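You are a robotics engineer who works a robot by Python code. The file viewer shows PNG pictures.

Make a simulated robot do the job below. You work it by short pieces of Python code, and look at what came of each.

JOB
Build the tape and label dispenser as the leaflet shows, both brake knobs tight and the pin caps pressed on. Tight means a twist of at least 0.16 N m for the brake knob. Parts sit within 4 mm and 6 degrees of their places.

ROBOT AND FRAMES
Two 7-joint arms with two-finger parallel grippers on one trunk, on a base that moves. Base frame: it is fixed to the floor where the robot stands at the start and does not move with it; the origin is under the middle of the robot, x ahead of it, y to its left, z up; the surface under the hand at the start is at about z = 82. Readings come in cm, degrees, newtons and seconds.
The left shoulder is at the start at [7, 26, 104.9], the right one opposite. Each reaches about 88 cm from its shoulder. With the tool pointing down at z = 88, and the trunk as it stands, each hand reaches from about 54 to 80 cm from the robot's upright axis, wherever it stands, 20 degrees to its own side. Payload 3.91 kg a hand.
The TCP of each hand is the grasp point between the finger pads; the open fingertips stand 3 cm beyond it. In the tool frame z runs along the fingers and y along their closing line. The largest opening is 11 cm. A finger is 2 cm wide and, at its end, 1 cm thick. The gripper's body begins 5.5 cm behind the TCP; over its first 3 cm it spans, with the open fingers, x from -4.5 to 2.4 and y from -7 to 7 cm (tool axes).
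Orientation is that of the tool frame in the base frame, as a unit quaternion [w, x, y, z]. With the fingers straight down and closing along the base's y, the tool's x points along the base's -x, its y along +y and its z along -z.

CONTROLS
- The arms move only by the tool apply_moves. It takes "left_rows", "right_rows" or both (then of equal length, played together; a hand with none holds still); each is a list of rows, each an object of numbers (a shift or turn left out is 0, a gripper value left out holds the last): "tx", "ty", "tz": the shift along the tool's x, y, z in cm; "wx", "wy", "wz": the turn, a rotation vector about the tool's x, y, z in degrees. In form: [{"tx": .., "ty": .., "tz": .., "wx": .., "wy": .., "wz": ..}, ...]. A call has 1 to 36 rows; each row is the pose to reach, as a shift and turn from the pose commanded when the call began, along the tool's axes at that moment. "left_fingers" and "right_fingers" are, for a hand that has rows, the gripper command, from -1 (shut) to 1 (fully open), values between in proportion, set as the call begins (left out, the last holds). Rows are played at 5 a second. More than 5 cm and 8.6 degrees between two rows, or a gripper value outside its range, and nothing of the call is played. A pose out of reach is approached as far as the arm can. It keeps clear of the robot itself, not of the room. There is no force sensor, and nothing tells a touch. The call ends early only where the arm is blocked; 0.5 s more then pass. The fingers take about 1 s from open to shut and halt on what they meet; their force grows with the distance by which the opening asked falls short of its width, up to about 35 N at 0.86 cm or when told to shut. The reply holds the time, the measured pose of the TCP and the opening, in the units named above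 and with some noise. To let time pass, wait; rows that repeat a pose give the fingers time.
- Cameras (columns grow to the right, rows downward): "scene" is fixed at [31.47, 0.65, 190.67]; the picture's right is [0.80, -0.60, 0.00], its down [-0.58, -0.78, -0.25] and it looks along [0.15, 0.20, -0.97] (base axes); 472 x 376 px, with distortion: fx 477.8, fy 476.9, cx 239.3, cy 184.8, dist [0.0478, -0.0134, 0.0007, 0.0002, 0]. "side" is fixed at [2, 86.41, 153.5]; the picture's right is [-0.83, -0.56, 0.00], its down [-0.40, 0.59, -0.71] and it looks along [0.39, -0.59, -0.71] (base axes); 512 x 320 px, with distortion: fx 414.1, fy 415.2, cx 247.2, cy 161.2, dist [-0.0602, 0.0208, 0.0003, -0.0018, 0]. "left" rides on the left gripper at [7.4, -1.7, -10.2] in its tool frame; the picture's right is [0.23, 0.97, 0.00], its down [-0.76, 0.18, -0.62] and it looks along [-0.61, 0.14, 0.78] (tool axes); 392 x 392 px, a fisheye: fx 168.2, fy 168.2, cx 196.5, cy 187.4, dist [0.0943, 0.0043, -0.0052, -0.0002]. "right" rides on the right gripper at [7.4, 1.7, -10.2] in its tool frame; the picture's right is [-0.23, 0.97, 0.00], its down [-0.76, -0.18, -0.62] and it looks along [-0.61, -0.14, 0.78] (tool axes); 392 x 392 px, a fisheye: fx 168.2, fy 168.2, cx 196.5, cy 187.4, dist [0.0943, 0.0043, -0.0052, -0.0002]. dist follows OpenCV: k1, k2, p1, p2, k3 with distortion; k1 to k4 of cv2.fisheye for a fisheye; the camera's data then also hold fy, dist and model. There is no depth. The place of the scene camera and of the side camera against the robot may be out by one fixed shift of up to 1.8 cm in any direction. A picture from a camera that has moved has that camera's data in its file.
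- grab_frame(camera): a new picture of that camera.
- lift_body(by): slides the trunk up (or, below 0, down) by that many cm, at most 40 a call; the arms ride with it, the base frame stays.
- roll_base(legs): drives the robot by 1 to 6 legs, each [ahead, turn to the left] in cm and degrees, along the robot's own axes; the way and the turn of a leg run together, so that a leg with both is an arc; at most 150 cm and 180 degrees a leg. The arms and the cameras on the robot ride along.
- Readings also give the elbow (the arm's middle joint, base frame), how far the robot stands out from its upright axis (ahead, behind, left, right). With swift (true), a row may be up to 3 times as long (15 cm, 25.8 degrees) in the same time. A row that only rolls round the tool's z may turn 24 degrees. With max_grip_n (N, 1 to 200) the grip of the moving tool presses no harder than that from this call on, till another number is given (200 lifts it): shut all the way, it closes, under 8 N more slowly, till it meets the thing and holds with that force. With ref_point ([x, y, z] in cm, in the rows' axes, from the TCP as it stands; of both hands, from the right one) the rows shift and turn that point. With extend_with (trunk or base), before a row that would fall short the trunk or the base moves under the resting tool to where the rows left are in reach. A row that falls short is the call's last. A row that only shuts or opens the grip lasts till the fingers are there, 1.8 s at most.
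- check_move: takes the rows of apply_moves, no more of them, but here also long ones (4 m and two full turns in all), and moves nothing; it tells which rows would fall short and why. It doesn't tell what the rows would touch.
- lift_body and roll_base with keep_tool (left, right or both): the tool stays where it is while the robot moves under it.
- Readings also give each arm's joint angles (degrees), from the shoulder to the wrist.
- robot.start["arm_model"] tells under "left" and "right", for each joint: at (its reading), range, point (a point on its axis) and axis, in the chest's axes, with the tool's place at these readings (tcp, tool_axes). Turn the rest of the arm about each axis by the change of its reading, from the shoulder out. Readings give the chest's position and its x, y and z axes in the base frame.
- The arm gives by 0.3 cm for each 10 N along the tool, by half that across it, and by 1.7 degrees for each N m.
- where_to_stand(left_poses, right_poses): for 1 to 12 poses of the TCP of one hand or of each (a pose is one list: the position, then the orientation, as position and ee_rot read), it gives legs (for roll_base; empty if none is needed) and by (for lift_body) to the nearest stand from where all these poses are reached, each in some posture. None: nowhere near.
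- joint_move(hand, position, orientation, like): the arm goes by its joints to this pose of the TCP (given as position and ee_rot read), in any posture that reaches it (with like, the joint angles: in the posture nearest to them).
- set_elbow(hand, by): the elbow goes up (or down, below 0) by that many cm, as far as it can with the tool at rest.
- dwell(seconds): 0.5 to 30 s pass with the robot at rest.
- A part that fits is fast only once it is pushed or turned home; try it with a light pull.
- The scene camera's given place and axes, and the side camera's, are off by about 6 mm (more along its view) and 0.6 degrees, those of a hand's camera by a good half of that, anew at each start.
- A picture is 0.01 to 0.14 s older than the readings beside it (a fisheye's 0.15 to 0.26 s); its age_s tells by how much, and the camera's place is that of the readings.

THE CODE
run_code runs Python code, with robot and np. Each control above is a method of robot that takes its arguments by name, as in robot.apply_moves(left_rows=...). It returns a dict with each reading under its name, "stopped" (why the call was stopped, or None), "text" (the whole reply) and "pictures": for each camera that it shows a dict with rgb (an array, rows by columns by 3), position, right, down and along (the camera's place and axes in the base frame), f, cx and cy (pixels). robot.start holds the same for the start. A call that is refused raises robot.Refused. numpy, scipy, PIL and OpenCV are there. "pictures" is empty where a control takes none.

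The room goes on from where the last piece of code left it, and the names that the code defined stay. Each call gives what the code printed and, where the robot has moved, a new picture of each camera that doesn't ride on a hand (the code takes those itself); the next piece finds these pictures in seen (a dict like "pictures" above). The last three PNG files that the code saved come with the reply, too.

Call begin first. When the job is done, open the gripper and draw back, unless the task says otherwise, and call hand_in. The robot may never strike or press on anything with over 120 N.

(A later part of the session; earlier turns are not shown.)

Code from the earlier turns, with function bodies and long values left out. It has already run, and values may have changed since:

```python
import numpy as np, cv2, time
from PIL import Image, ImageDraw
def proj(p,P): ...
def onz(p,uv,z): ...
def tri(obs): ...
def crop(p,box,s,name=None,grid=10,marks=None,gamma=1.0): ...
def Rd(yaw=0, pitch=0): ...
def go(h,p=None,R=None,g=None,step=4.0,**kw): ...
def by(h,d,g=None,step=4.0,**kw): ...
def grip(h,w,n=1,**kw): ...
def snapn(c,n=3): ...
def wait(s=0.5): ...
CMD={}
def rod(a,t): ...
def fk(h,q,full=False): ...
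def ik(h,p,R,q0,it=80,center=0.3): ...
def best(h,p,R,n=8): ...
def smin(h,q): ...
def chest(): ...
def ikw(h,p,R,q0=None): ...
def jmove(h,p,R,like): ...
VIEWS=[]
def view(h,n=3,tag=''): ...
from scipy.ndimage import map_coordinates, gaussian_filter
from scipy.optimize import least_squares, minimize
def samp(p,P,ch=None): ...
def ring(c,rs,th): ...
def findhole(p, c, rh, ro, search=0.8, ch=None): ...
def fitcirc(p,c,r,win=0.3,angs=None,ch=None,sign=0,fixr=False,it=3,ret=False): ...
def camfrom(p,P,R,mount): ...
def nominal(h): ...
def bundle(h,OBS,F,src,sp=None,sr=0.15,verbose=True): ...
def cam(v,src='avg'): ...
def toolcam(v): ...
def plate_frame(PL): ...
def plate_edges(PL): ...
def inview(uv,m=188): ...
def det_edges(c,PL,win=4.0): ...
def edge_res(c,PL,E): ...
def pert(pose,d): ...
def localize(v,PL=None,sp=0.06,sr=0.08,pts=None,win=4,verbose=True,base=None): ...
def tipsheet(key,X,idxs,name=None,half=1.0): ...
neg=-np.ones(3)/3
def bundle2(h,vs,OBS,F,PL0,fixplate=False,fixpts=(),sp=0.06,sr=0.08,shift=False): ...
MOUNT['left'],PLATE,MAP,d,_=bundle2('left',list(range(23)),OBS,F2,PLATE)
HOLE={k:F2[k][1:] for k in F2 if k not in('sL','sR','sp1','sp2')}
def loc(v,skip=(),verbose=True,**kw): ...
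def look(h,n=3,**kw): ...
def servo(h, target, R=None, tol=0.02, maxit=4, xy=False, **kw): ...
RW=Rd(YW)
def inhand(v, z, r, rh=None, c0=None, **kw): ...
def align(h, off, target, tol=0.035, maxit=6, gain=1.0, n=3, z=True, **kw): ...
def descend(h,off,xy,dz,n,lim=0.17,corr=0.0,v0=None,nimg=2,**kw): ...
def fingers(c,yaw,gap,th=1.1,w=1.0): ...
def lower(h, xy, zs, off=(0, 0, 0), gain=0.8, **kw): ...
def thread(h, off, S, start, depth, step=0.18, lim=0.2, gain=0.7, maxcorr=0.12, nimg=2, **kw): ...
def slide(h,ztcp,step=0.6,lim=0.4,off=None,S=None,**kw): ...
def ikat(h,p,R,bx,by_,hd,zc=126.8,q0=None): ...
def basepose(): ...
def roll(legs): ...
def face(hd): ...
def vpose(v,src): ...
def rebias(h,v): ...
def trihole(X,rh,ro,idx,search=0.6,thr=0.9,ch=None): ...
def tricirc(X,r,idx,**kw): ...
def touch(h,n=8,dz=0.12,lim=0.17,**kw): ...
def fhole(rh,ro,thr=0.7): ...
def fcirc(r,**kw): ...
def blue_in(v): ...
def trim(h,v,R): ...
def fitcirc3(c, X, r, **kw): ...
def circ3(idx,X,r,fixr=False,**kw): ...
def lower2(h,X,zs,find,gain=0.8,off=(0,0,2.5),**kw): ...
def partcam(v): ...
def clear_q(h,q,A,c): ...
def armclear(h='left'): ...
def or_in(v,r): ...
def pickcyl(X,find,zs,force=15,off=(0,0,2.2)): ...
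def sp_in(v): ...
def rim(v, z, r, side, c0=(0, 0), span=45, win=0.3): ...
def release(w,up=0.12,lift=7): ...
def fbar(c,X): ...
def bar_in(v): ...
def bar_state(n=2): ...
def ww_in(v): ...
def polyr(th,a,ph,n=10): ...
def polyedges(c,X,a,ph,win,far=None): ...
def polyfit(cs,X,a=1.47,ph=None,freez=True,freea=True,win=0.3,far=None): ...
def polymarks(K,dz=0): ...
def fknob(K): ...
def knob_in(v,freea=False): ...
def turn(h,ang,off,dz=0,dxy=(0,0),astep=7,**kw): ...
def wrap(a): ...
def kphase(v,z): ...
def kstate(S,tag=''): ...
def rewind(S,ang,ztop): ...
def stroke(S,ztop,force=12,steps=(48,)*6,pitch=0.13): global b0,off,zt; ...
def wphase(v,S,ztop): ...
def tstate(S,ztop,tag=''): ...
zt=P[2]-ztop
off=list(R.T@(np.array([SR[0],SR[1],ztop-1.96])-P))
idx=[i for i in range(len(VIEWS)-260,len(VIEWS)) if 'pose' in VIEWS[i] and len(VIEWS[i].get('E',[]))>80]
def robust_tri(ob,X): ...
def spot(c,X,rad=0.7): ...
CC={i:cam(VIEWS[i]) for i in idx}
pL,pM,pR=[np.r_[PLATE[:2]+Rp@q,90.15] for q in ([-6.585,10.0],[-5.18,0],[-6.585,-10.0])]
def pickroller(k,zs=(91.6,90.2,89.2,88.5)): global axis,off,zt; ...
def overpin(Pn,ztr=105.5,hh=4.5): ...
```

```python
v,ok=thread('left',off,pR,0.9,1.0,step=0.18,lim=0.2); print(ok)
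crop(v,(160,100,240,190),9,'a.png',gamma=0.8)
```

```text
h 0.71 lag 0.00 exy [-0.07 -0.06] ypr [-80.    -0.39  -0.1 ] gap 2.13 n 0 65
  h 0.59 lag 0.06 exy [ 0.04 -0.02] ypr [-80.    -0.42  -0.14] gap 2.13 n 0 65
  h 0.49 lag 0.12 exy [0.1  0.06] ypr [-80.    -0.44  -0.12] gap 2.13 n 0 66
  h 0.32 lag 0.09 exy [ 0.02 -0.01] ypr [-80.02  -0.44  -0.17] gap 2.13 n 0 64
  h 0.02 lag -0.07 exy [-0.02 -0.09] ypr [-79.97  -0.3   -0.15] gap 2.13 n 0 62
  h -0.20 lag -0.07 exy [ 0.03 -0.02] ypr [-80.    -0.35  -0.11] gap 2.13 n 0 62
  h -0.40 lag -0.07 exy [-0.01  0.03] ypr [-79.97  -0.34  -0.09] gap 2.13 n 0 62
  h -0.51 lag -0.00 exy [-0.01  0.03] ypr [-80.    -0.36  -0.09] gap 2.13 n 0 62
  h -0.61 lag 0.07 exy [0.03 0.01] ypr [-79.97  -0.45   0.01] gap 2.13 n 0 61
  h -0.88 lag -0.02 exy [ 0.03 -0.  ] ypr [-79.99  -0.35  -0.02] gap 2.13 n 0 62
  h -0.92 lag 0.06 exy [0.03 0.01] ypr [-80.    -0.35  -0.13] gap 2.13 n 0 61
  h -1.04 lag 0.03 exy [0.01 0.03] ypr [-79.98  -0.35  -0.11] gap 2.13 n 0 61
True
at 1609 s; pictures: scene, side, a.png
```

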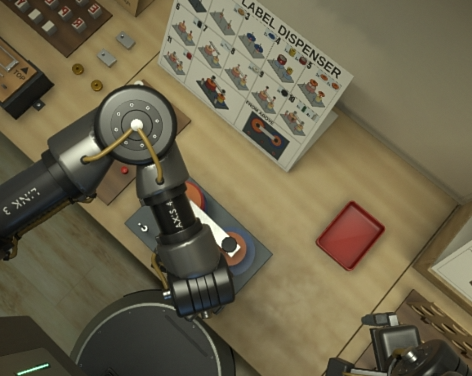

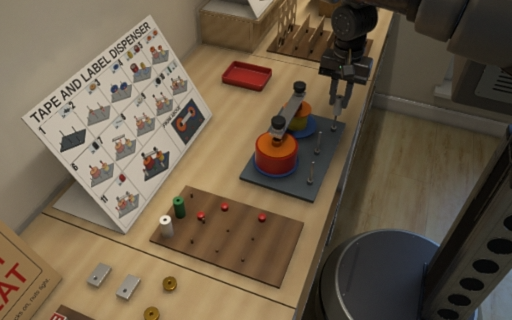

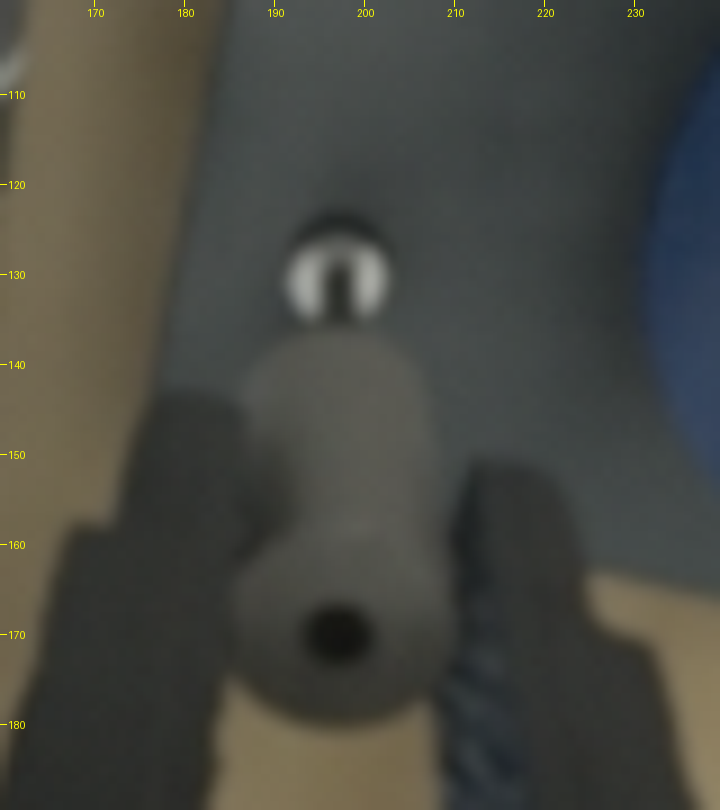

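```python
v,ok=slide('left',90.7,off=off,S=pR); print(ok)
if ok: v,t=touch('left',n=10,dz=0.15); print(t,'roller bottom',v['pose'][0][2]-off[2])
crop(v,(130,100,300,210),5,'a.png',gamma=0.7)
```

```text
tcp [27.79  7.44 94.21] lag 0.13 gap 2.13
  tcp [27.76  7.45 93.49] lag -0.00 gap 2.13
  tcp [27.79  7.4  92.83] lag -0.06 gap 2.13
  tcp [27.72  7.43 92.3 ] lag 0.01 gap 2.13
  tcp [27.67  7.38 91.57] lag -0.12 gap 2.13
  tcp [27.65  7.42 91.12] lag 0.03 gap 2.13
  tcp [27.65  7.42 90.65] lag -0.02 gap 2.13
True
  z 90.52 cmd 91.37 lag 0.02 n 0 59 gap 2.13
  z 90.40 cmd 91.22 lag 0.05 n 0 65 gap 2.13
  z 90.27 cmd 91.07 lag 0.07 n 0 59 gap 2.13
  z 90.12 cmd 90.92 lag 0.08 n 0 59 gap 2.13
  z 90.12 cmd 90.77 lag 0.22 n 0 62 gap 2.13
  z 90.13 cmd 90.62 lag 0.38 n 0 59 gap 2.13
True roller bottom 84.55844830938332
at 1626 s; pictures: scene, side, a.png
```

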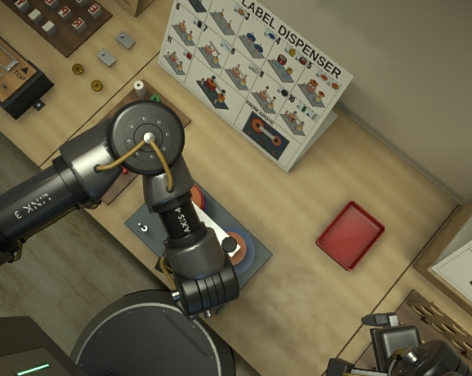

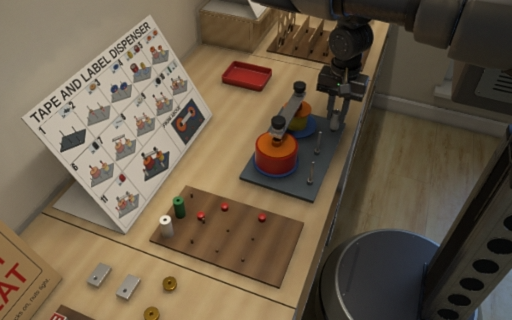

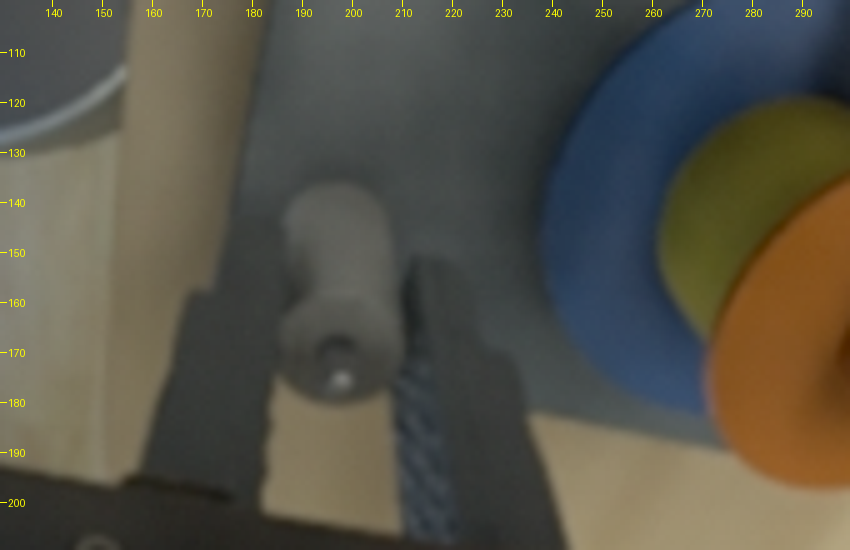

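```python
by('left',[0,0,0.25],quiet=True); grip('left',3.4,max_grip_n=200,quiet=True); wait(0.5); v1=look('left',3)
crop(v1,(130,100,300,210),5,'a.png',gamma=0.7,marks=proj(cam(v1),np.array([pR,[pR[0],pR[1],89.35]])))
by('left',[0,0,3.5],step=1,quiet=True); by('left',[0,0,8],step=2,quiet=True)
# collar top of the middle pin, from stored views
for z in (83.9,84.2,84.55,84.8):
    e=[]
    for i in idx[::4]:
        c=CC[i]; X=np.r_[pM[:2],z]
        if not inview(proj(c,X),150)[0]: continue
        x,sc=findhole(c,X,0.75,1.05,0.5,ch=neg)
        if sc>0.55: e.append(np.linalg.norm(x[:2]-pM[:2]))
    print(z,len(e),np.median(e) if e else None)
```

```text
pts 0 loc n [17, 24, 0, 14] med|r| 0.06 d [ 0.06 -0.02 -0.04 -0.03 -0.    0.02] tcp [27.53  7.51 90.02] true-cmd [-0.2   0.35 -0.85]
83.9 43 0.16308484694071762
84.2 41 0.05369883194188187
84.55 41 0.07280001077305433
84.8 41 0.13610589543876797
at 1631 s; pictures: scene, side, a.png
```

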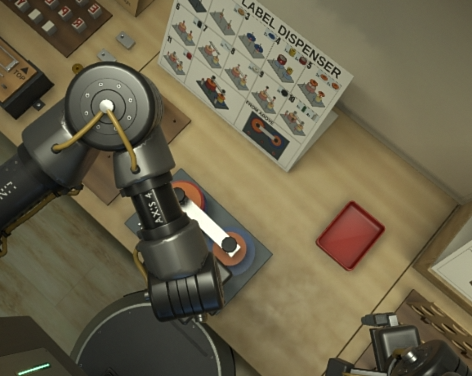

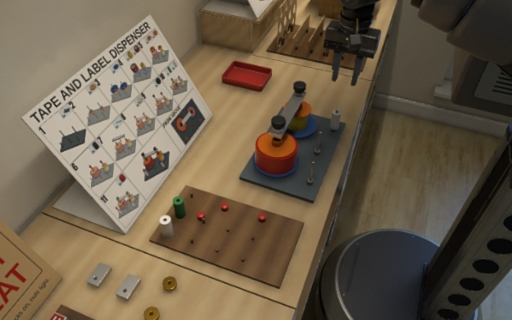

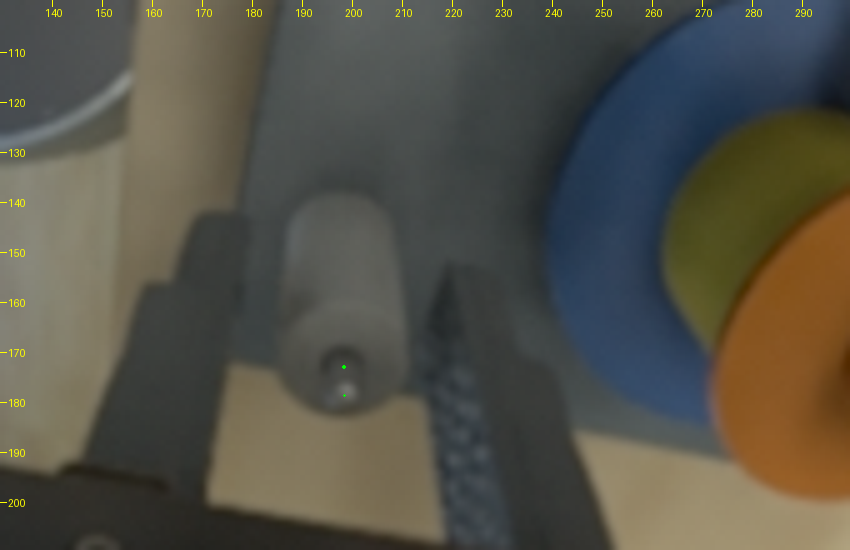

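```python
go('left',[CMD['left'][0][0],CMD['left'][0][1],104.5],RW,step=2)
face(20)
X=MAP['rg'].copy()
go('left',[X[0],X[1],104],RW,step=2.5); grip('left',3.6,max_grip_n=200,quiet=True)
go('left',[X[0],X[1],95],RW,step=1.5)
v=pickroller('rg',(91.6,90.2,89.2,88.7))
```

```text
left t=1632 pos [ 27.69   7.14 103.82] err [-0.04 -0.02 -0.68] ypr [-79.93  -0.76  -0.34] gap 3.42 J [106, -4, -103, 123, -69, 7, 124] stop None
base [-5.6  -0.13] 20.02 [-5.64, 0.1, 20.1] took 1.7
left t=1634 pos [ 26.34  11.73 103.81] err [-0.14  0.1  -0.69] ypr [-71.93  -0.57   0.01] gap 3.42 J [106, -4, -103, 123, -70, 6, 125] stop None
left t=1638 pos [ 42.67  50.27 103.61] err [-0.07  0.36 -0.39] ypr [-79.86  -0.73  -0.02] gap 3.42 J [106, 25, -125, 73, -68, 22, 37] stop None
left t=1641 pos [42.61 50.25 94.59] err [-0.13  0.34 -0.41] ypr [-79.86  -0.73  -0.02] gap 3.61 J [96, 25, -124, 69, -63, 16, 36] stop None
  z 94.52 obj [42.76 49.94 87.58] True exy [ 0.08 -0.23] ypr [-79.79  -0.69   0.02] gap 3.61 n 1 25
  z 91.56 obj [42.75 49.96 87.58] True exy [-0.21  0.  ] ypr [-79.85  -0.77   0.01] gap 3.61 n 1 15
  z 90.20 obj [42.73 50.03 87.58] True exy [0.04 0.03] ypr [-79.85  -0.76   0.04] gap 3.61 n 0 11
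  z 89.24 obj [42.76 49.99 87.58] True exy [-0.03 -0.16] ypr [-79.83  -0.73   0.05] gap 3.61 n 0 8
  z 88.76 obj [42.76 50.05 87.58] True exy [0.08 0.02] ypr [-79.84  -0.73   0.02] gap 3.61 n 0 7
left t=1650 pos [42.76 49.94 88.81] err [ 0.11  0.31 -0.37] ypr [-79.86  -0.73  -0.02] gap 2.14 J [90, 23, -124, 63, -59, 14, 35] stop None
pts 0 loc n [0, 7, 0, 0] med|r| 0.03 d [ 0.  0. -0.  0. -0.  0.] tcp [42.74 50.01 88.72] true-cmd [ 0.09  0.39 -0.46]
zt 1.1404785756686948 axis [-0.01  0.    1.  ] hole (array([-0.02,  0.03,  1.14]), 0.8801680207252502)
pts 1 loc n [0, 21, 13, 0] med|r| 0.10 d [ 0.07 -0.08  0.03 -0.05 -0.02  0.09] tcp [42.68 49.82 95.27] true-cmd [ 0.03  0.19 -0.4 ]
lifted hole [-0.    0.03  1.14] 0.9167432188987732 circ (array([0.07, 0.02, 1.14]), np.float64(1.0915151320366163), 0.020761301564622636) gap 2.13
off [-0.07  0.03  5.93]
bottom rim x -0.069
at 1654 s; pictures: scene, side, a.png
```

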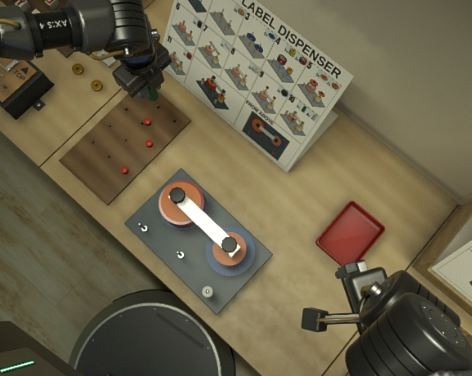

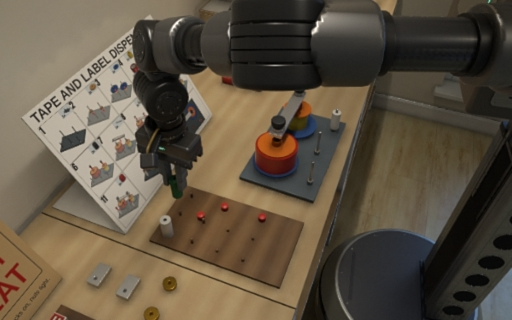

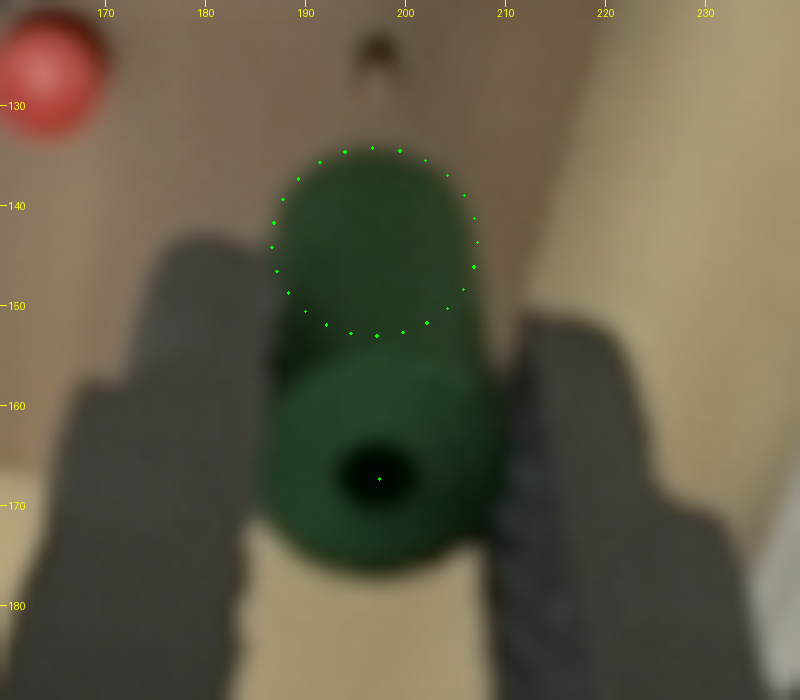

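```python
by('left',[0,0,10.5],step=2.5,quiet=True)
v=overpin(pM,106)
```

```text
left t=1659 pos [ 27.36  17.53 105.15] err [ 0.07  0.1  -0.85] ypr [-79.86  -0.66  -0.1 ] gap 2.13 J [109, 5, -105, 126, -69, 8, 110] stop None
left t=1660 pos [ 27.41  17.76 100.37] err [ 0.12  0.33 -0.61] ypr [-79.86  -0.42  -0.21] gap 2.13 J [103, 4, -108, 124, -69, 1, 108] stop None
pts 0 loc n [2, 56, 42, 14] med|r| 0.04 d [-0.    0.03 -0.02  0.02  0.02  0.03] tcp [ 27.3   17.62 100.38] true-cmd [ 0.01  0.19 -0.6 ]
pin seen [ 0.01 -0.05  0.  ] 13.898011238279238
axis world [-0.   -0.01 -1.  ] J [ 102.7    3.8 -108.5  123.9  -68.8    1.4  108.3]
at 1661 s; pictures: scene, side, a.png
```

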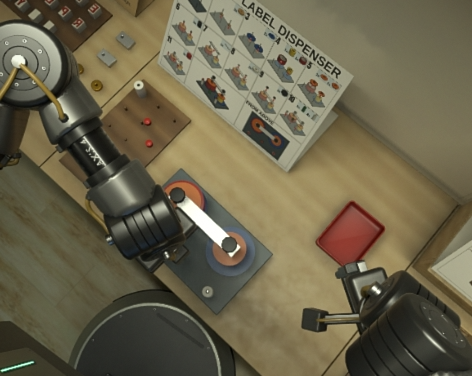

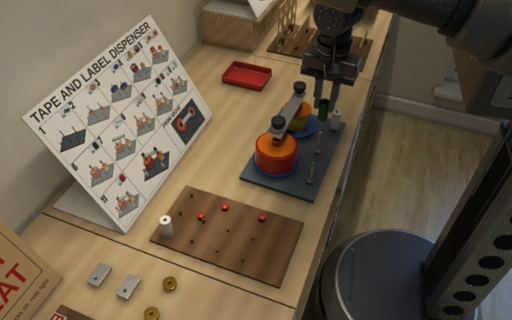

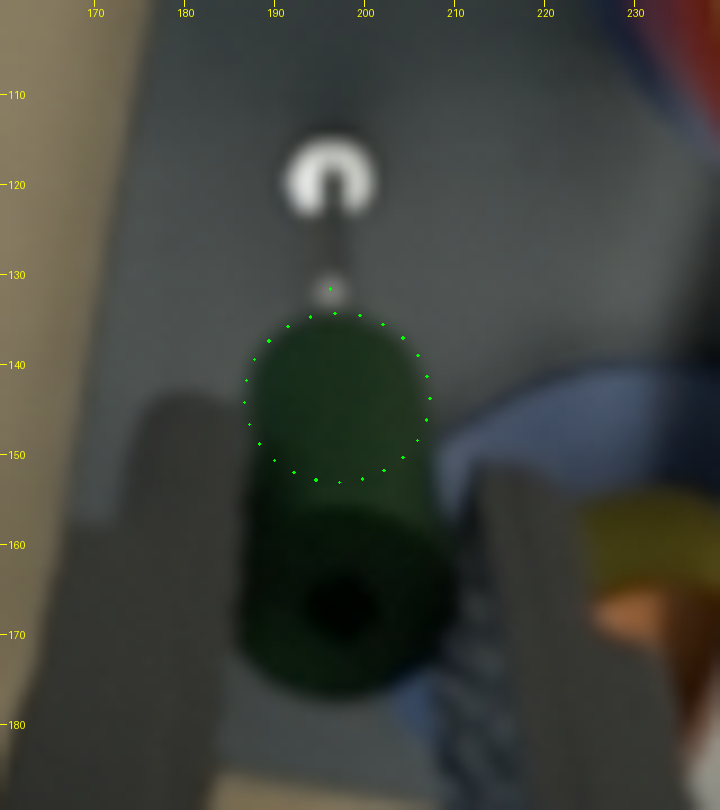

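```python
def putroller(Pn):
    v,ok=thread('left',off,Pn,0.9,1.0,step=0.18,lim=0.22); print(ok)
    if not ok: crop(v,(160,100,240,190),9,'a.png',gamma=0.8); return v,False
    v,ok=slide('left',84.56+off[2]+0.45,off=off,S=Pn); print(ok)
    if ok: v,t=touch('left',n=6,dz=0.14); print(t,'roller bottom',v['pose'][0][2]-off[2]); ok=t
    crop(v,(130,100,300,210),5,'a.png',gamma=0.7)
    return v,ok
v,ok=putroller(pM)
```

```text
h 0.88 lag 0.00 exy [ 0.14 -0.15] ypr [-79.9   -0.47  -0.28] gap 2.13 n 0 108
  h 0.65 lag -0.05 exy [0.05 0.01] ypr [-79.91  -0.5   -0.28] gap 2.13 n 0 109
  h 0.50 lag 0.00 exy [0.02 0.02] ypr [-79.89  -0.49  -0.27] gap 2.13 n 0 109
  h 0.39 lag 0.08 exy [-0.06 -0.04] ypr [-79.88  -0.52  -0.27] gap 2.13 n 0 111
  h 0.19 lag 0.04 exy [ 0.06 -0.02] ypr [-79.91  -0.49  -0.27] gap 2.13 n 0 109
  h 0.18 lag 0.02 exy [-0.02 -0.1 ] ypr [-79.91  -0.47  -0.26] gap 2.13 n 0 110
  h 0.15 lag -0.02 exy [ 0.02 -0.01] ypr [-79.9   -0.45  -0.3 ] gap 2.13 n 0 109
  h -0.03 lag -0.01 exy [0.01 0.04] ypr [-79.91  -0.46  -0.27] gap 2.13 n 0 107
  h -0.14 lag 0.05 exy [-0.1  -0.01] ypr [-79.86  -0.45  -0.26] gap 2.13 n 0 113
  h -0.26 lag 0.12 exy [-0.02  0.03] ypr [-79.91  -0.43  -0.22] gap 2.13 n 0 103
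  h -0.54 lag 0.01 exy [ 0.03 -0.04] ypr [-79.91  -0.53  -0.28] gap 2.13 n 0 94
  h -0.70 lag 0.03 exy [-0.01 -0.03] ypr [-79.88  -0.48  -0.29] gap 2.13 n 0 94
  h -1.00 lag -0.09 exy [-0.08  0.02] ypr [-79.88  -0.55  -0.31] gap 2.13 n 0 99
True
  tcp [27.28 17.49 94.47] lag -0.02 gap 2.13
  tcp [27.24 17.42 93.77] lag -0.11 gap 2.13
  tcp [27.27 17.37 93.26] lag -0.02 gap 2.13
  tcp [27.28 17.45 92.75] lag 0.07 gap 2.13
  tcp [27.25 17.46 92.  ] lag -0.08 gap 2.13
  tcp [27.32 17.44 91.31] lag -0.17 gap 2.13
  tcp [27.34 17.45 90.98] lag -0.13 gap 2.13
True
  z 90.85 cmd 91.68 lag 0.01 n 0 68 gap 2.13
  z 90.74 cmd 91.54 lag 0.04 n 0 67 gap 2.13
  z 90.61 cmd 91.40 lag 0.06 n 0 67 gap 2.13
  z 90.51 cmd 91.26 lag 0.09 n 0 66 gap 2.13
  z 90.49 cmd 91.12 lag 0.21 n 0 66 gap 2.13
  z 90.49 cmd 90.98 lag 0.35 n 0 66 gap 2.13
True roller bottom 84.55828266491893
at 1694 s; pictures: scene, side, a.png
```

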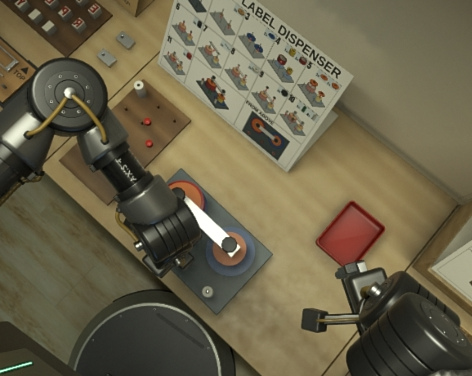

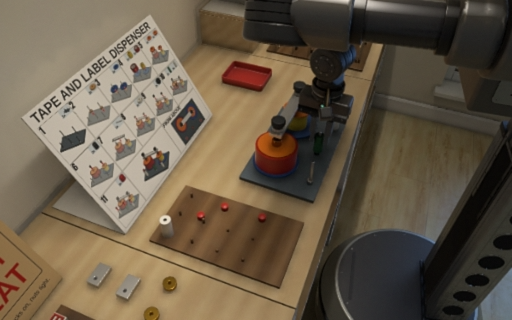

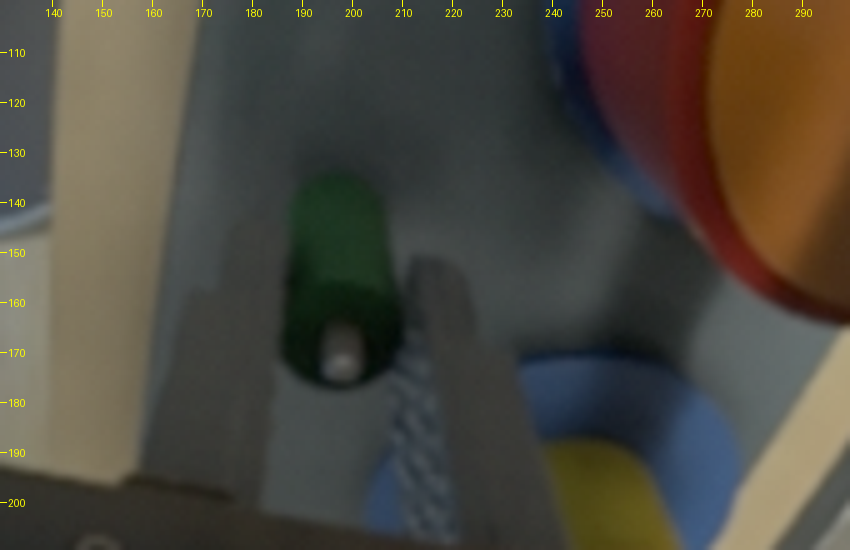

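```python
by('left',[0,0,0.28],quiet=True); grip('left',3.4,max_grip_n=200,quiet=True); wait(0.5)
by('left',[0,0,3.5],step=1,quiet=True); by('left',[0,0,9.7],step=2,quiet=True)
X=MAP['rw1'].copy()
go('left',[X[0],X[1],104],RW,step=2.5); grip('left',3.6,max_grip_n=200,quiet=True)
go('left',[X[0],X[1],95],RW,step=1.5)
v=pickroller('rw1',(91.6,90.2,89.2,88.7))
```

```text
left t=1702 pos [ 41.83  55.18 103.47] err [ 0.2   0.09 -0.53] ypr [-80.02  -0.51  -0.28] gap 3.39 J [106, 28, -127, 66, -68, 24, 29] stop None
left t=1705 pos [41.78 55.39 94.58] err [ 0.15  0.3  -0.42] ypr [-80.02  -0.51  -0.28] gap 3.64 J [95, 27, -127, 62, -62, 19, 28] stop None
  z 94.58 obj [41.67 55.1  87.58] True exy [-0.08 -0.24] ypr [-79.95  -0.54  -0.18] gap 3.64 n 0 11
  z 91.58 obj [41.58 55.15 87.58] True exy [-0.16 -0.06] ypr [-79.98  -0.56  -0.18] gap 3.64 n 0 2
  z 90.31 obj [41.59 55.1  87.58] True exy [0.04 0.02] ypr [-80.02  -0.54  -0.21] gap 3.64 n 0 0
  z 89.14 obj [41.57 55.09 87.58] True exy [ 0.   -0.06] ypr [-79.99  -0.5   -0.22] gap 3.64 n 0 0
  z 88.74 obj [41.58 55.09 87.58] True exy [ 0.01 -0.01] ypr [-79.97  -0.5   -0.2 ] gap 3.64 n 0 0
left t=1714 pos [41.63 55.05 88.62] err [ 0.16  0.23 -0.47] ypr [-80.02  -0.51  -0.28] gap 2.12 J [88, 25, -127, 57, -57, 18, 28] stop None
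pts 0 loc n [0, 0, 0, 0] med|r| -1.00 d [0. 0. 0. 0. 0. 0.] tcp [41.55 55.05 88.72] true-cmd [ 0.08  0.23 -0.37]
zt 1.1365872409170095 axis [-0.01  0.01  1.  ] hole (array([0.03, 0.03, 1.14]), 0.8466479182243347)
pts 0 loc n [0, 8, 3, 0] med|r| 0.06 d [ 0.06 -0.02 -0.02  0.01 -0.03  0.06] tcp [41.59 55.06 95.23] true-cmd [ 0.11  0.24 -0.36]
lifted hole [0.05 0.03 1.14] 0.9342849850654602 circ (array([0.11, 0.01, 1.14]), np.float64(1.1158990117632486), 0.02416315074635489) gap 2.12
off [0.02 0.06 5.93]
bottom rim x 0.073
at 1718 s; pictures: scene, side, a.png
```

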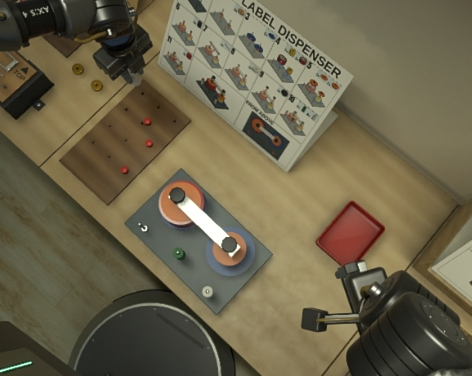

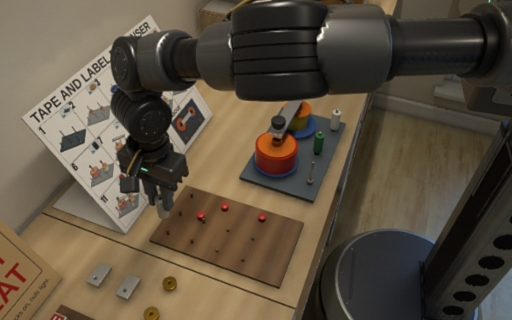

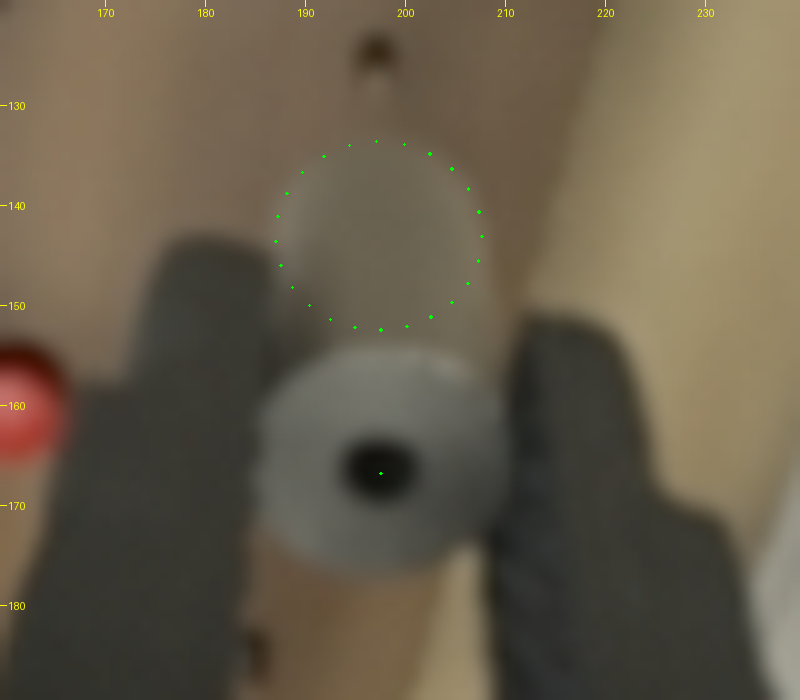

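```python
off=np.array([0.04,0.04,off[2]])
by('left',[0,0,8.5],step=2.5,quiet=True)
print([ikw('left',[pL[0],pL[1],z],RW)[::2] for z in (90.5,103)])
face(23)
v=overpin(pL,103.5)
```

```text
[(array([  88.08,   19.02, -117.  ,  124.24,  -67.59,  -16.7 ,   92.7 ]), np.float64(16.413487439937455)), (array([ 108.56,   19.46, -114.01,  134.95,  -65.39,    0.45,  102.25]), np.float64(9.054360576248826))]
base [-5.58  0.03] 23.13 [-5.22, -0.04, 23.1] took 0.7
left t=1721 pos [ 38.41  57.34 103.84] err [-0.15  0.04 -0.25] ypr [-76.92  -0.45  -0.36] gap 2.12 J [105, 29, -122, 67, -72, 21, 28] stop None
left t=1724 pos [ 23.91  26.89 103.24] err [-0.2  -0.12 -0.26] ypr [-79.77  -0.51  -0.28] gap 2.13 J [106, 17, -109, 132, -70, 3, 100] stop None
left t=1726 pos [ 23.95  27.26 100.79] err [-0.16  0.25 -0.19] ypr [-79.7   -0.53  -0.44] gap 2.13 J [103, 17, -111, 131, -70, -1, 99] stop None
pts 0 loc n [9, 26, 42, 0] med|r| 0.06 d [ 0.   -0.02 -0.07 -0.02  0.03 -0.01] tcp [ 23.92  27.21 100.61] true-cmd [-0.19  0.2  -0.36]
pin seen [ 0.04 -0.02  0.  ] 22.176316241472804
axis world [-0.  0. -1.] J [ 102.6   16.9 -110.9  131.   -69.7   -1.4   98.7]
at 1727 s; pictures: scene, side, a.png
```

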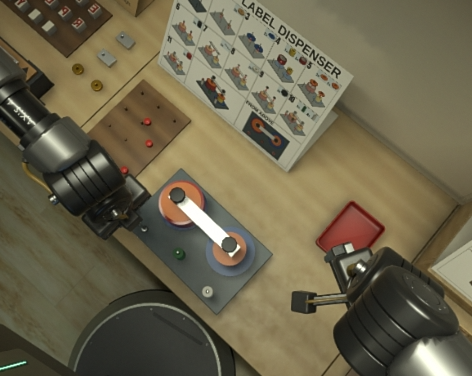

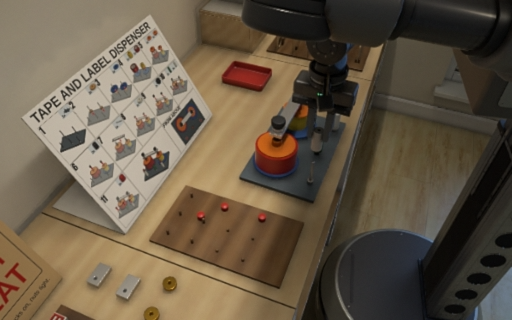

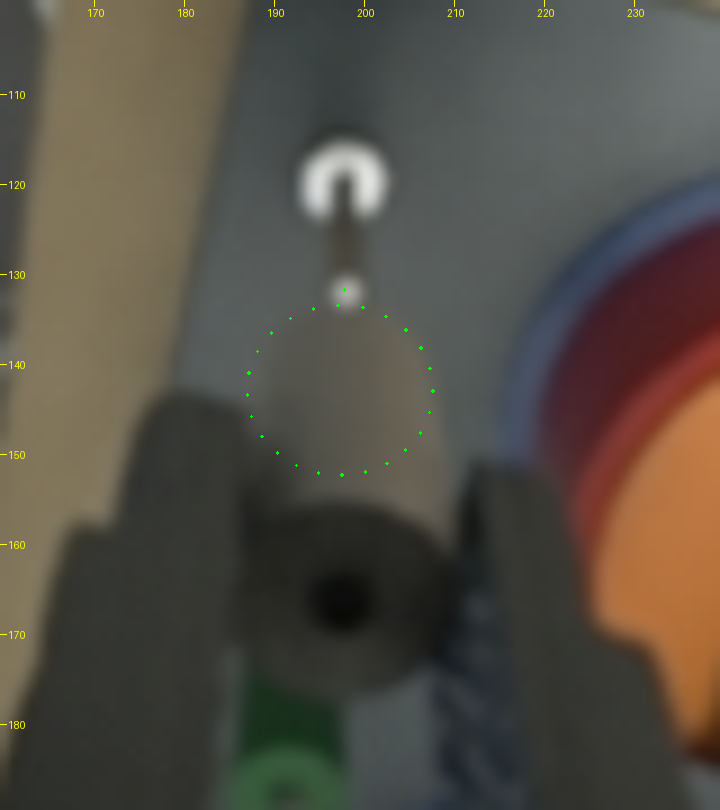

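```python
v,ok=putroller(pL)
```

```text
h 0.81 lag 0.00 exy [0.26 0.07] ypr [-79.74  -0.53  -0.39] gap 2.13 n 0 67
  h 0.69 lag 0.06 exy [0.05 0.04] ypr [-79.73  -0.52  -0.39] gap 2.13 n 0 65
  h 0.50 lag 0.02 exy [-0.01 -0.01] ypr [-79.77  -0.51  -0.39] gap 2.13 n 0 62
  h 0.36 lag 0.04 exy [-0.02 -0.  ] ypr [-79.69  -0.5   -0.38] gap 2.13 n 0 61
  h 0.12 lag -0.02 exy [0.03 0.09] ypr [-79.75  -0.51  -0.39] gap 2.13 n 0 66
  h 0.15 lag 0.01 exy [-0.06 -0.  ] ypr [-79.72  -0.56  -0.39] gap 2.13 n 0 60
  h -0.01 lag 0.03 exy [-0.07  0.01] ypr [-79.73  -0.52  -0.39] gap 2.13 n 0 62
  h -0.25 lag -0.03 exy [-0.01 -0.04] ypr [-79.74  -0.51  -0.36] gap 2.13 n 0 61
  h -0.44 lag -0.04 exy [-0.01 -0.05] ypr [-79.69  -0.47  -0.41] gap 2.13 n 0 61
  h -0.54 lag 0.04 exy [ 0.03 -0.01] ypr [-79.77  -0.46  -0.19] gap 2.13 n 0 59
  h -0.78 lag -0.02 exy [ 0.02 -0.02] ypr [-79.73  -0.55  -0.37] gap 2.13 n 0 57
  h -0.99 lag -0.05 exy [0.02 0.05] ypr [-79.68  -0.53  -0.28] gap 2.13 n 0 57
True
  tcp [24.07 26.94 94.5 ] lag 0.00 gap 2.13
  tcp [24.07 26.96 93.9 ] lag 0.01 gap 2.13
  tcp [24.11 26.97 93.35] lag 0.06 gap 2.13
  tcp [24.08 26.97 92.82] lag 0.12 gap 2.13
  tcp [24.1  26.96 92.17] lag 0.07 gap 2.13
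  tcp [24.07 26.96 91.46] lag -0.04 gap 2.13
  tcp [24.11 26.96 90.99] lag 0.01 gap 2.13
True
  z 90.86 cmd 91.27 lag 0.01 n 0 46 gap 2.13
  z 90.71 cmd 91.13 lag -0.01 n 0 43 gap 2.13
  z 90.70 cmd 90.99 lag 0.13 n 0 45 gap 2.13
  z 90.58 cmd 90.85 lag 0.15 n 0 39 gap 2.13
  z 90.45 cmd 90.71 lag 0.16 n 0 39 gap 2.13
  z 90.44 cmd 90.57 lag 0.28 n 0 39 gap 2.13
False roller bottom 84.51024119842064
at 1759 s; pictures: scene, side, a.png
```

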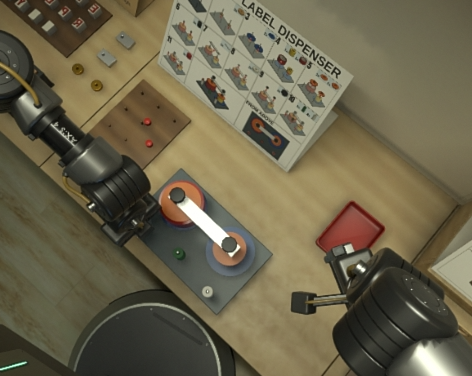

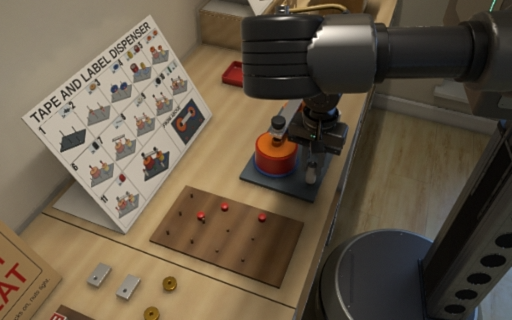

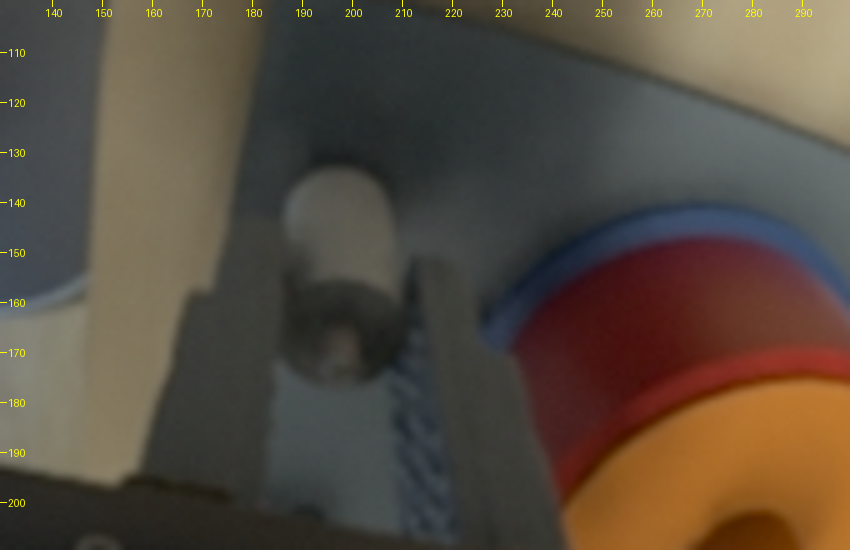

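```python
by('left',[0,0,0.22],quiet=True); grip('left',3.4,max_grip_n=200,quiet=True); wait(0.5)
by('left',[0,0,3.5],step=1,quiet=True); by('left',[0,0,7],step=2,quiet=True)
CAPS=np.array([[27.7,41.9,84.1],[35.9,43.4,84.1],[38.5,48.1,84.1]])
go('left',[31,44,101],RW,step=2); grip('left',6,max_grip_n=200,quiet=True)
ci=[]
for p,yaw in (([31,44,92],-79.6),([35,47,91],-79.6),([36,46,91],-20),([33,46,91],-140)):
    go('left',p,Rd(yaw),step=1.5); v=look('left',3); ci.append(len(VIEWS)-1)
ims=[]
for k in range(3):
    row=[]
    for i in ci:
        c=cam(VIEWS[i]); u,w=proj(c,CAPS[k])[0].astype(int); u=np.clip(u,20,371); w=np.clip(w,20,371)
        row.append(cv2.resize(np.clip(VIEWS[i]['rgb'][w-20:w+20,u-20:u+20],0,255).astype(np.uint8),None,fx=7,fy=7,interpolation=cv2.INTER_CUBIC))
    ims.append(np.hstack(row))
Image.fromarray(np.vstack(ims)).save('a.png')
```

```text
left t=1767 pos [ 30.75  44.08 100.8 ] err [-0.25  0.08 -0.2 ] ypr [-79.86  -0.42  -0.21] gap 3.4 J [105, 34, -117, 107, -69, 7, 58] stop None
left t=1769 pos [30.76 44.11 91.93] err [-0.24  0.11 -0.07] ypr [-79.93  -0.35  -0.29] gap 5.99 J [96, 32, -121, 101, -62, -1, 55] stop None
pts 0 loc n [0, 0, 0, 0] med|r| -1.00 d [0. 0. 0. 0. 0. 0.] tcp [30.76 44.15 91.92] true-cmd [-0.24  0.15 -0.08]
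left t=1771 pos [34.7  46.92 90.65] err [-0.3  -0.08 -0.35] ypr [-79.93  -0.28  -0.38] gap 5.99 J [94, 29, -122, 88, -61, 4, 46] stop None
pts 0 loc n [0, 0, 0, 0] med|r| -1.00 d [0. 0. 0. 0. 0. 0.] tcp [34.64 46.98 90.71] true-cmd [-0.36 -0.02 -0.29]
left t=1774 pos [35.63 46.22 90.57] err [-0.37  0.22 -0.43] ypr [-20.39  -0.47   0.03] gap 5.99 J [87, 29, -110, 84, -69, 0, 102] stop None
pts 0 loc n [22, 0, 0, 1] med|r| 0.11 d [ 0.05 -0.    0.04 -0.05 -0.02  0.05] tcp [35.64 46.05 90.75] true-cmd [-0.36  0.05 -0.25]
left t=1778 pos [32.74 46.21 90.7 ] err [-0.26  0.21 -0.3 ] ypr [-140.38   -0.05   -0.47] gap 5.99 J [97, 30, -127, 94, -56, 4, -10] stop None
pts 0 loc n [30, 0, 0, 0] med|r| 0.06 d [ 0.08  0.01 -0.01  0.01 -0.02  0.04] tcp [32.75 46.21 90.77] true-cmd [-0.25  0.21 -0.23]
at 1779 s; pictures: scene, side, a.png
```

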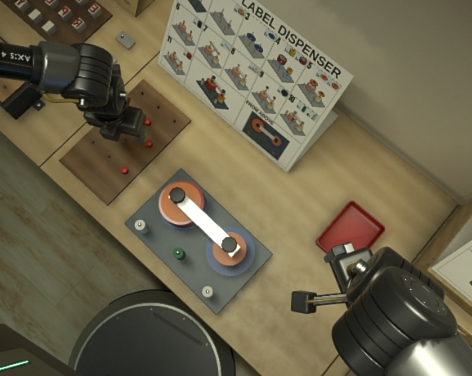

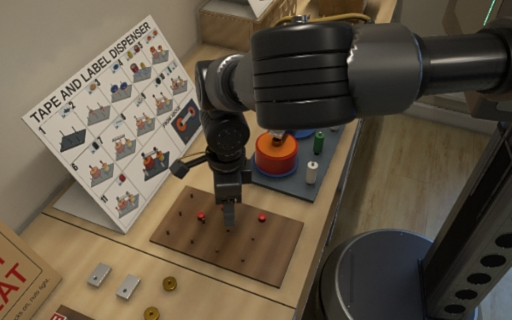

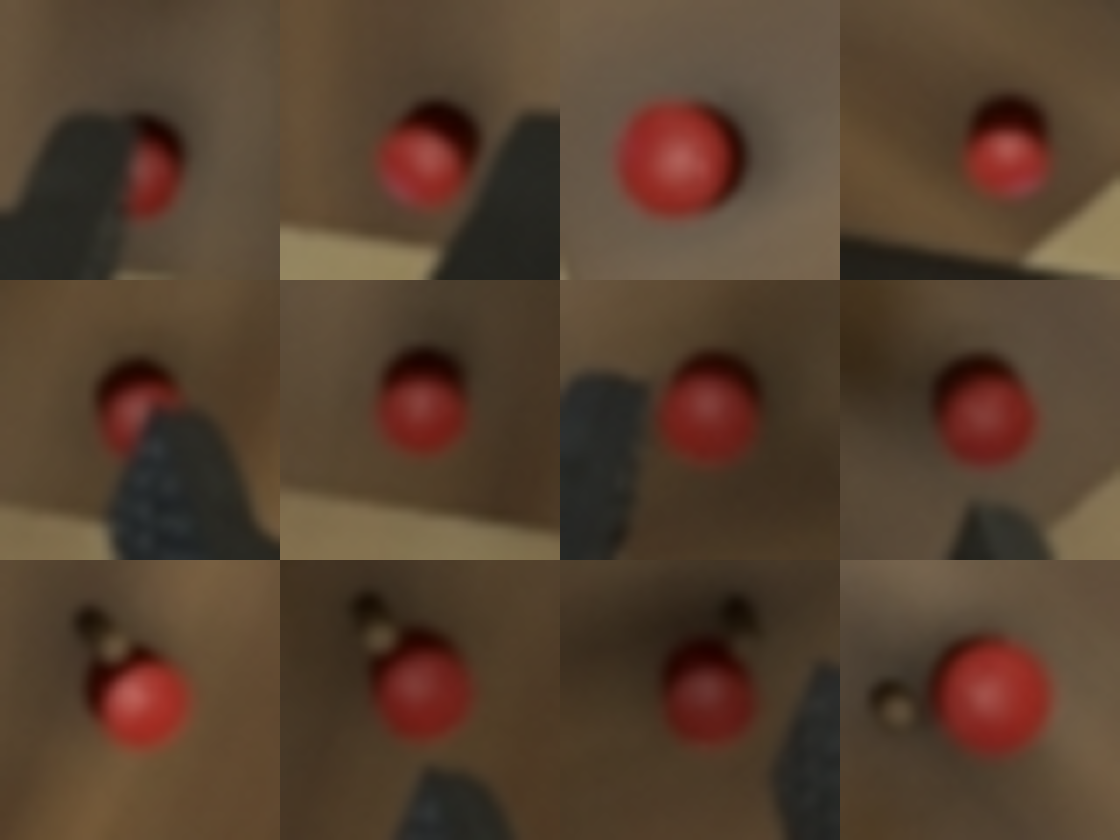

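```python
RED=np.array([1,-0.7,-0.3])
use={0:[1,2,3],1:[1,2,3],2:[0,1,2,3]}
CT=CAPS.copy()
for k in range(3):
    X=CT[k]
    for it in range(3):
        ob=[];rs=[]
        for j in use[k]:
            c=cam(VIEWS[ci[j]]); x,r,e=fitcirc(c,X,0.72,win=0.35 if it==0 else 0.2,ch=RED,sign=-1); ob.append((c,proj(c,x)[0])); rs.append((round(r,3),round(e,3)))
        X,res=tri(ob)
    CT[k]=X; print(X,res,rs)
ob=[]
for j in range(4):
    c=cam(VIEWS[ci[j]]); uv,sc=spot(c,np.array([37.3,48.7,84.0]),0.5); print(uv,sc, proj(c,CAPS[2])[0])
# peg tops read off the crops
pg=[(113,645-560),(380-280,637-560),(742-560,622-560),(900-840,710-560)]
ob=[]
for j in range(4):
    c=cam(VIEWS[ci[j]]); u,w=proj(c,CAPS[2])[0].astype(int); ob.append((c,np.array([u-20+(pg[j][0]+0.5)/7-0.5,w-20+(pg[j][1]+0.5)/7-0.5])))
print('peg',tri(ob))
```

```text
[27.72 42.02 83.37] [0.076, 0.165, 0.092] [(np.float64(0.885), 0.037), (np.float64(0.898), 0.024), (np.float64(0.651), 0.02)]
numpy/_core/fromnumeric.py:3860: RuntimeWarning: Mean of empty slice.
  return _methods._mean(a, axis=axis, dtype=dtype,
numpy/_core/_methods.py:144: RuntimeWarning: invalid value encountered in scalar divide
  ret = ret.dtype.type(ret / rcount)
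[35.89 43.29 83.59] [0.005, 0.004, 0.005] [(np.float64(0.72), nan), (np.float64(0.72), nan), (np.float64(0.346), 0.007)]
[38.59 48.12 83.74] [0.022, 0.019, 0.035, 0.032] [(np.float64(0.72), nan), (np.float64(0.72), nan), (np.float64(0.293), 0.007), (np.float64(0.316), 0.01)]
[264.8 127. ] 9.428643774264827 [269.33 135.48]
[225.8 136.6] 9.47312521676011 [232.3  146.08]
[222. 153.] 3.21616697607147 [216.58 161.5 ]
[220.   96.2] 6.445987687950179 [232.79  95.45]
peg (array([37.39, 48.72, 83.72]), [0.13, 0.036, 0.22, 0.067])
at 1779 s; pictures: none, as the robot has not moved
```

```python
def capfit(c,X,r=0.72,win=0.35,angs=None,fixr=False,ch=np.array([1,-1.,0])):
    X=np.array(X,float); th=np.radians(np.arange(0,360,8) if angs is None else angs)
    for it in range(3):
        rs=r+np.linspace(-win,win,41); P=ring(X,rs,th); G=-np.gradient(gaussian_filter(samp(c,P,ch),(1.5,0),mode='nearest'),axis=0)
        W=np.clip(G-0.6*G.max(0),0,None); re=(W*rs[:,None]).sum(0)/(W.sum(0)+1e-9); g=G.max(0)>0.35*np.median(G.max(0))
        pts=(X[:2]+re[:,None]*np.c_[np.cos(th),np.sin(th)])[g]
        s=least_squares(lambda x:np.linalg.norm(pts-x[:2],axis=1)-(r if fixr else x[2]),[X[0],X[1],r],loss='cauchy',f_scale=0.03); X[:2]=s.x[:2]
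        if not fixr: r=s.x[2]
        win=max(0.2,win*0.7)
    return X,float(r),float(np.median(np.abs(s.fun)))
CT=CAPS.copy()
for k in range(3):
    X=CT[k]
    for it in range(3):
        ob=[];rs=[]
        for j in use[k]:
            c=cam(VIEWS[ci[j]]); x,r,e=capfit(c,X); ob.append((c,proj(c,x)[0])); rs.append((round(r,3),round(e,3)))
        X,res=tri(ob)
    CT[k]=X; print(X,res,rs)
ims=[]
th=np.radians(np.arange(0,360,20))
for k in range(3):
    row=[]
    for i in ci:
        c=cam(VIEWS[i]); u,w=proj(c,CAPS[k])[0].astype(int); u=np.clip(u,20,371); w=np.clip(w,20,371)
        im=cv2.resize(np.clip(255*(VIEWS[i]['rgb'][w-16:w+16,u-16:u+16]/255.)**0.6,0,255).astype(np.uint8),None,fx=9,fy=9,interpolation=cv2.INTER_CUBIC)
        for z,col in ((CT[k][2],(0,255,0)),(82.79,(0,255,255))):
            for q in proj(c,np.c_[CT[k][0]+0.72*np.cos(th),CT[k][1]+0.72*np.sin(th),0*th+z]): cv2.circle(im,tuple(int(t) for t in (q-[u-16,w-16]+0.5)*9),1,col,-1)
        row.append(im)
    ims.append(np.hstack(row))
Image.fromarray(np.vstack(ims)).save('a.png')
```

```text
[27.72 41.3  83.93] [0.071, 0.039, 0.055] [(0.807, 0.014), (0.794, 0.012), (0.805, 0.009)]
[35.88 43.35 83.82] [0.089, 0.047, 0.063] [(0.8, 0.016), (0.812, 0.012), (0.801, 0.014)]
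[38.59 48.11 83.79] [0.055, 0.082, 0.048, 0.055] [(0.806, 0.014), (0.815, 0.022), (0.85, 0.03), (0.806, 0.008)]
at 1779 s; pictures: a.png
```

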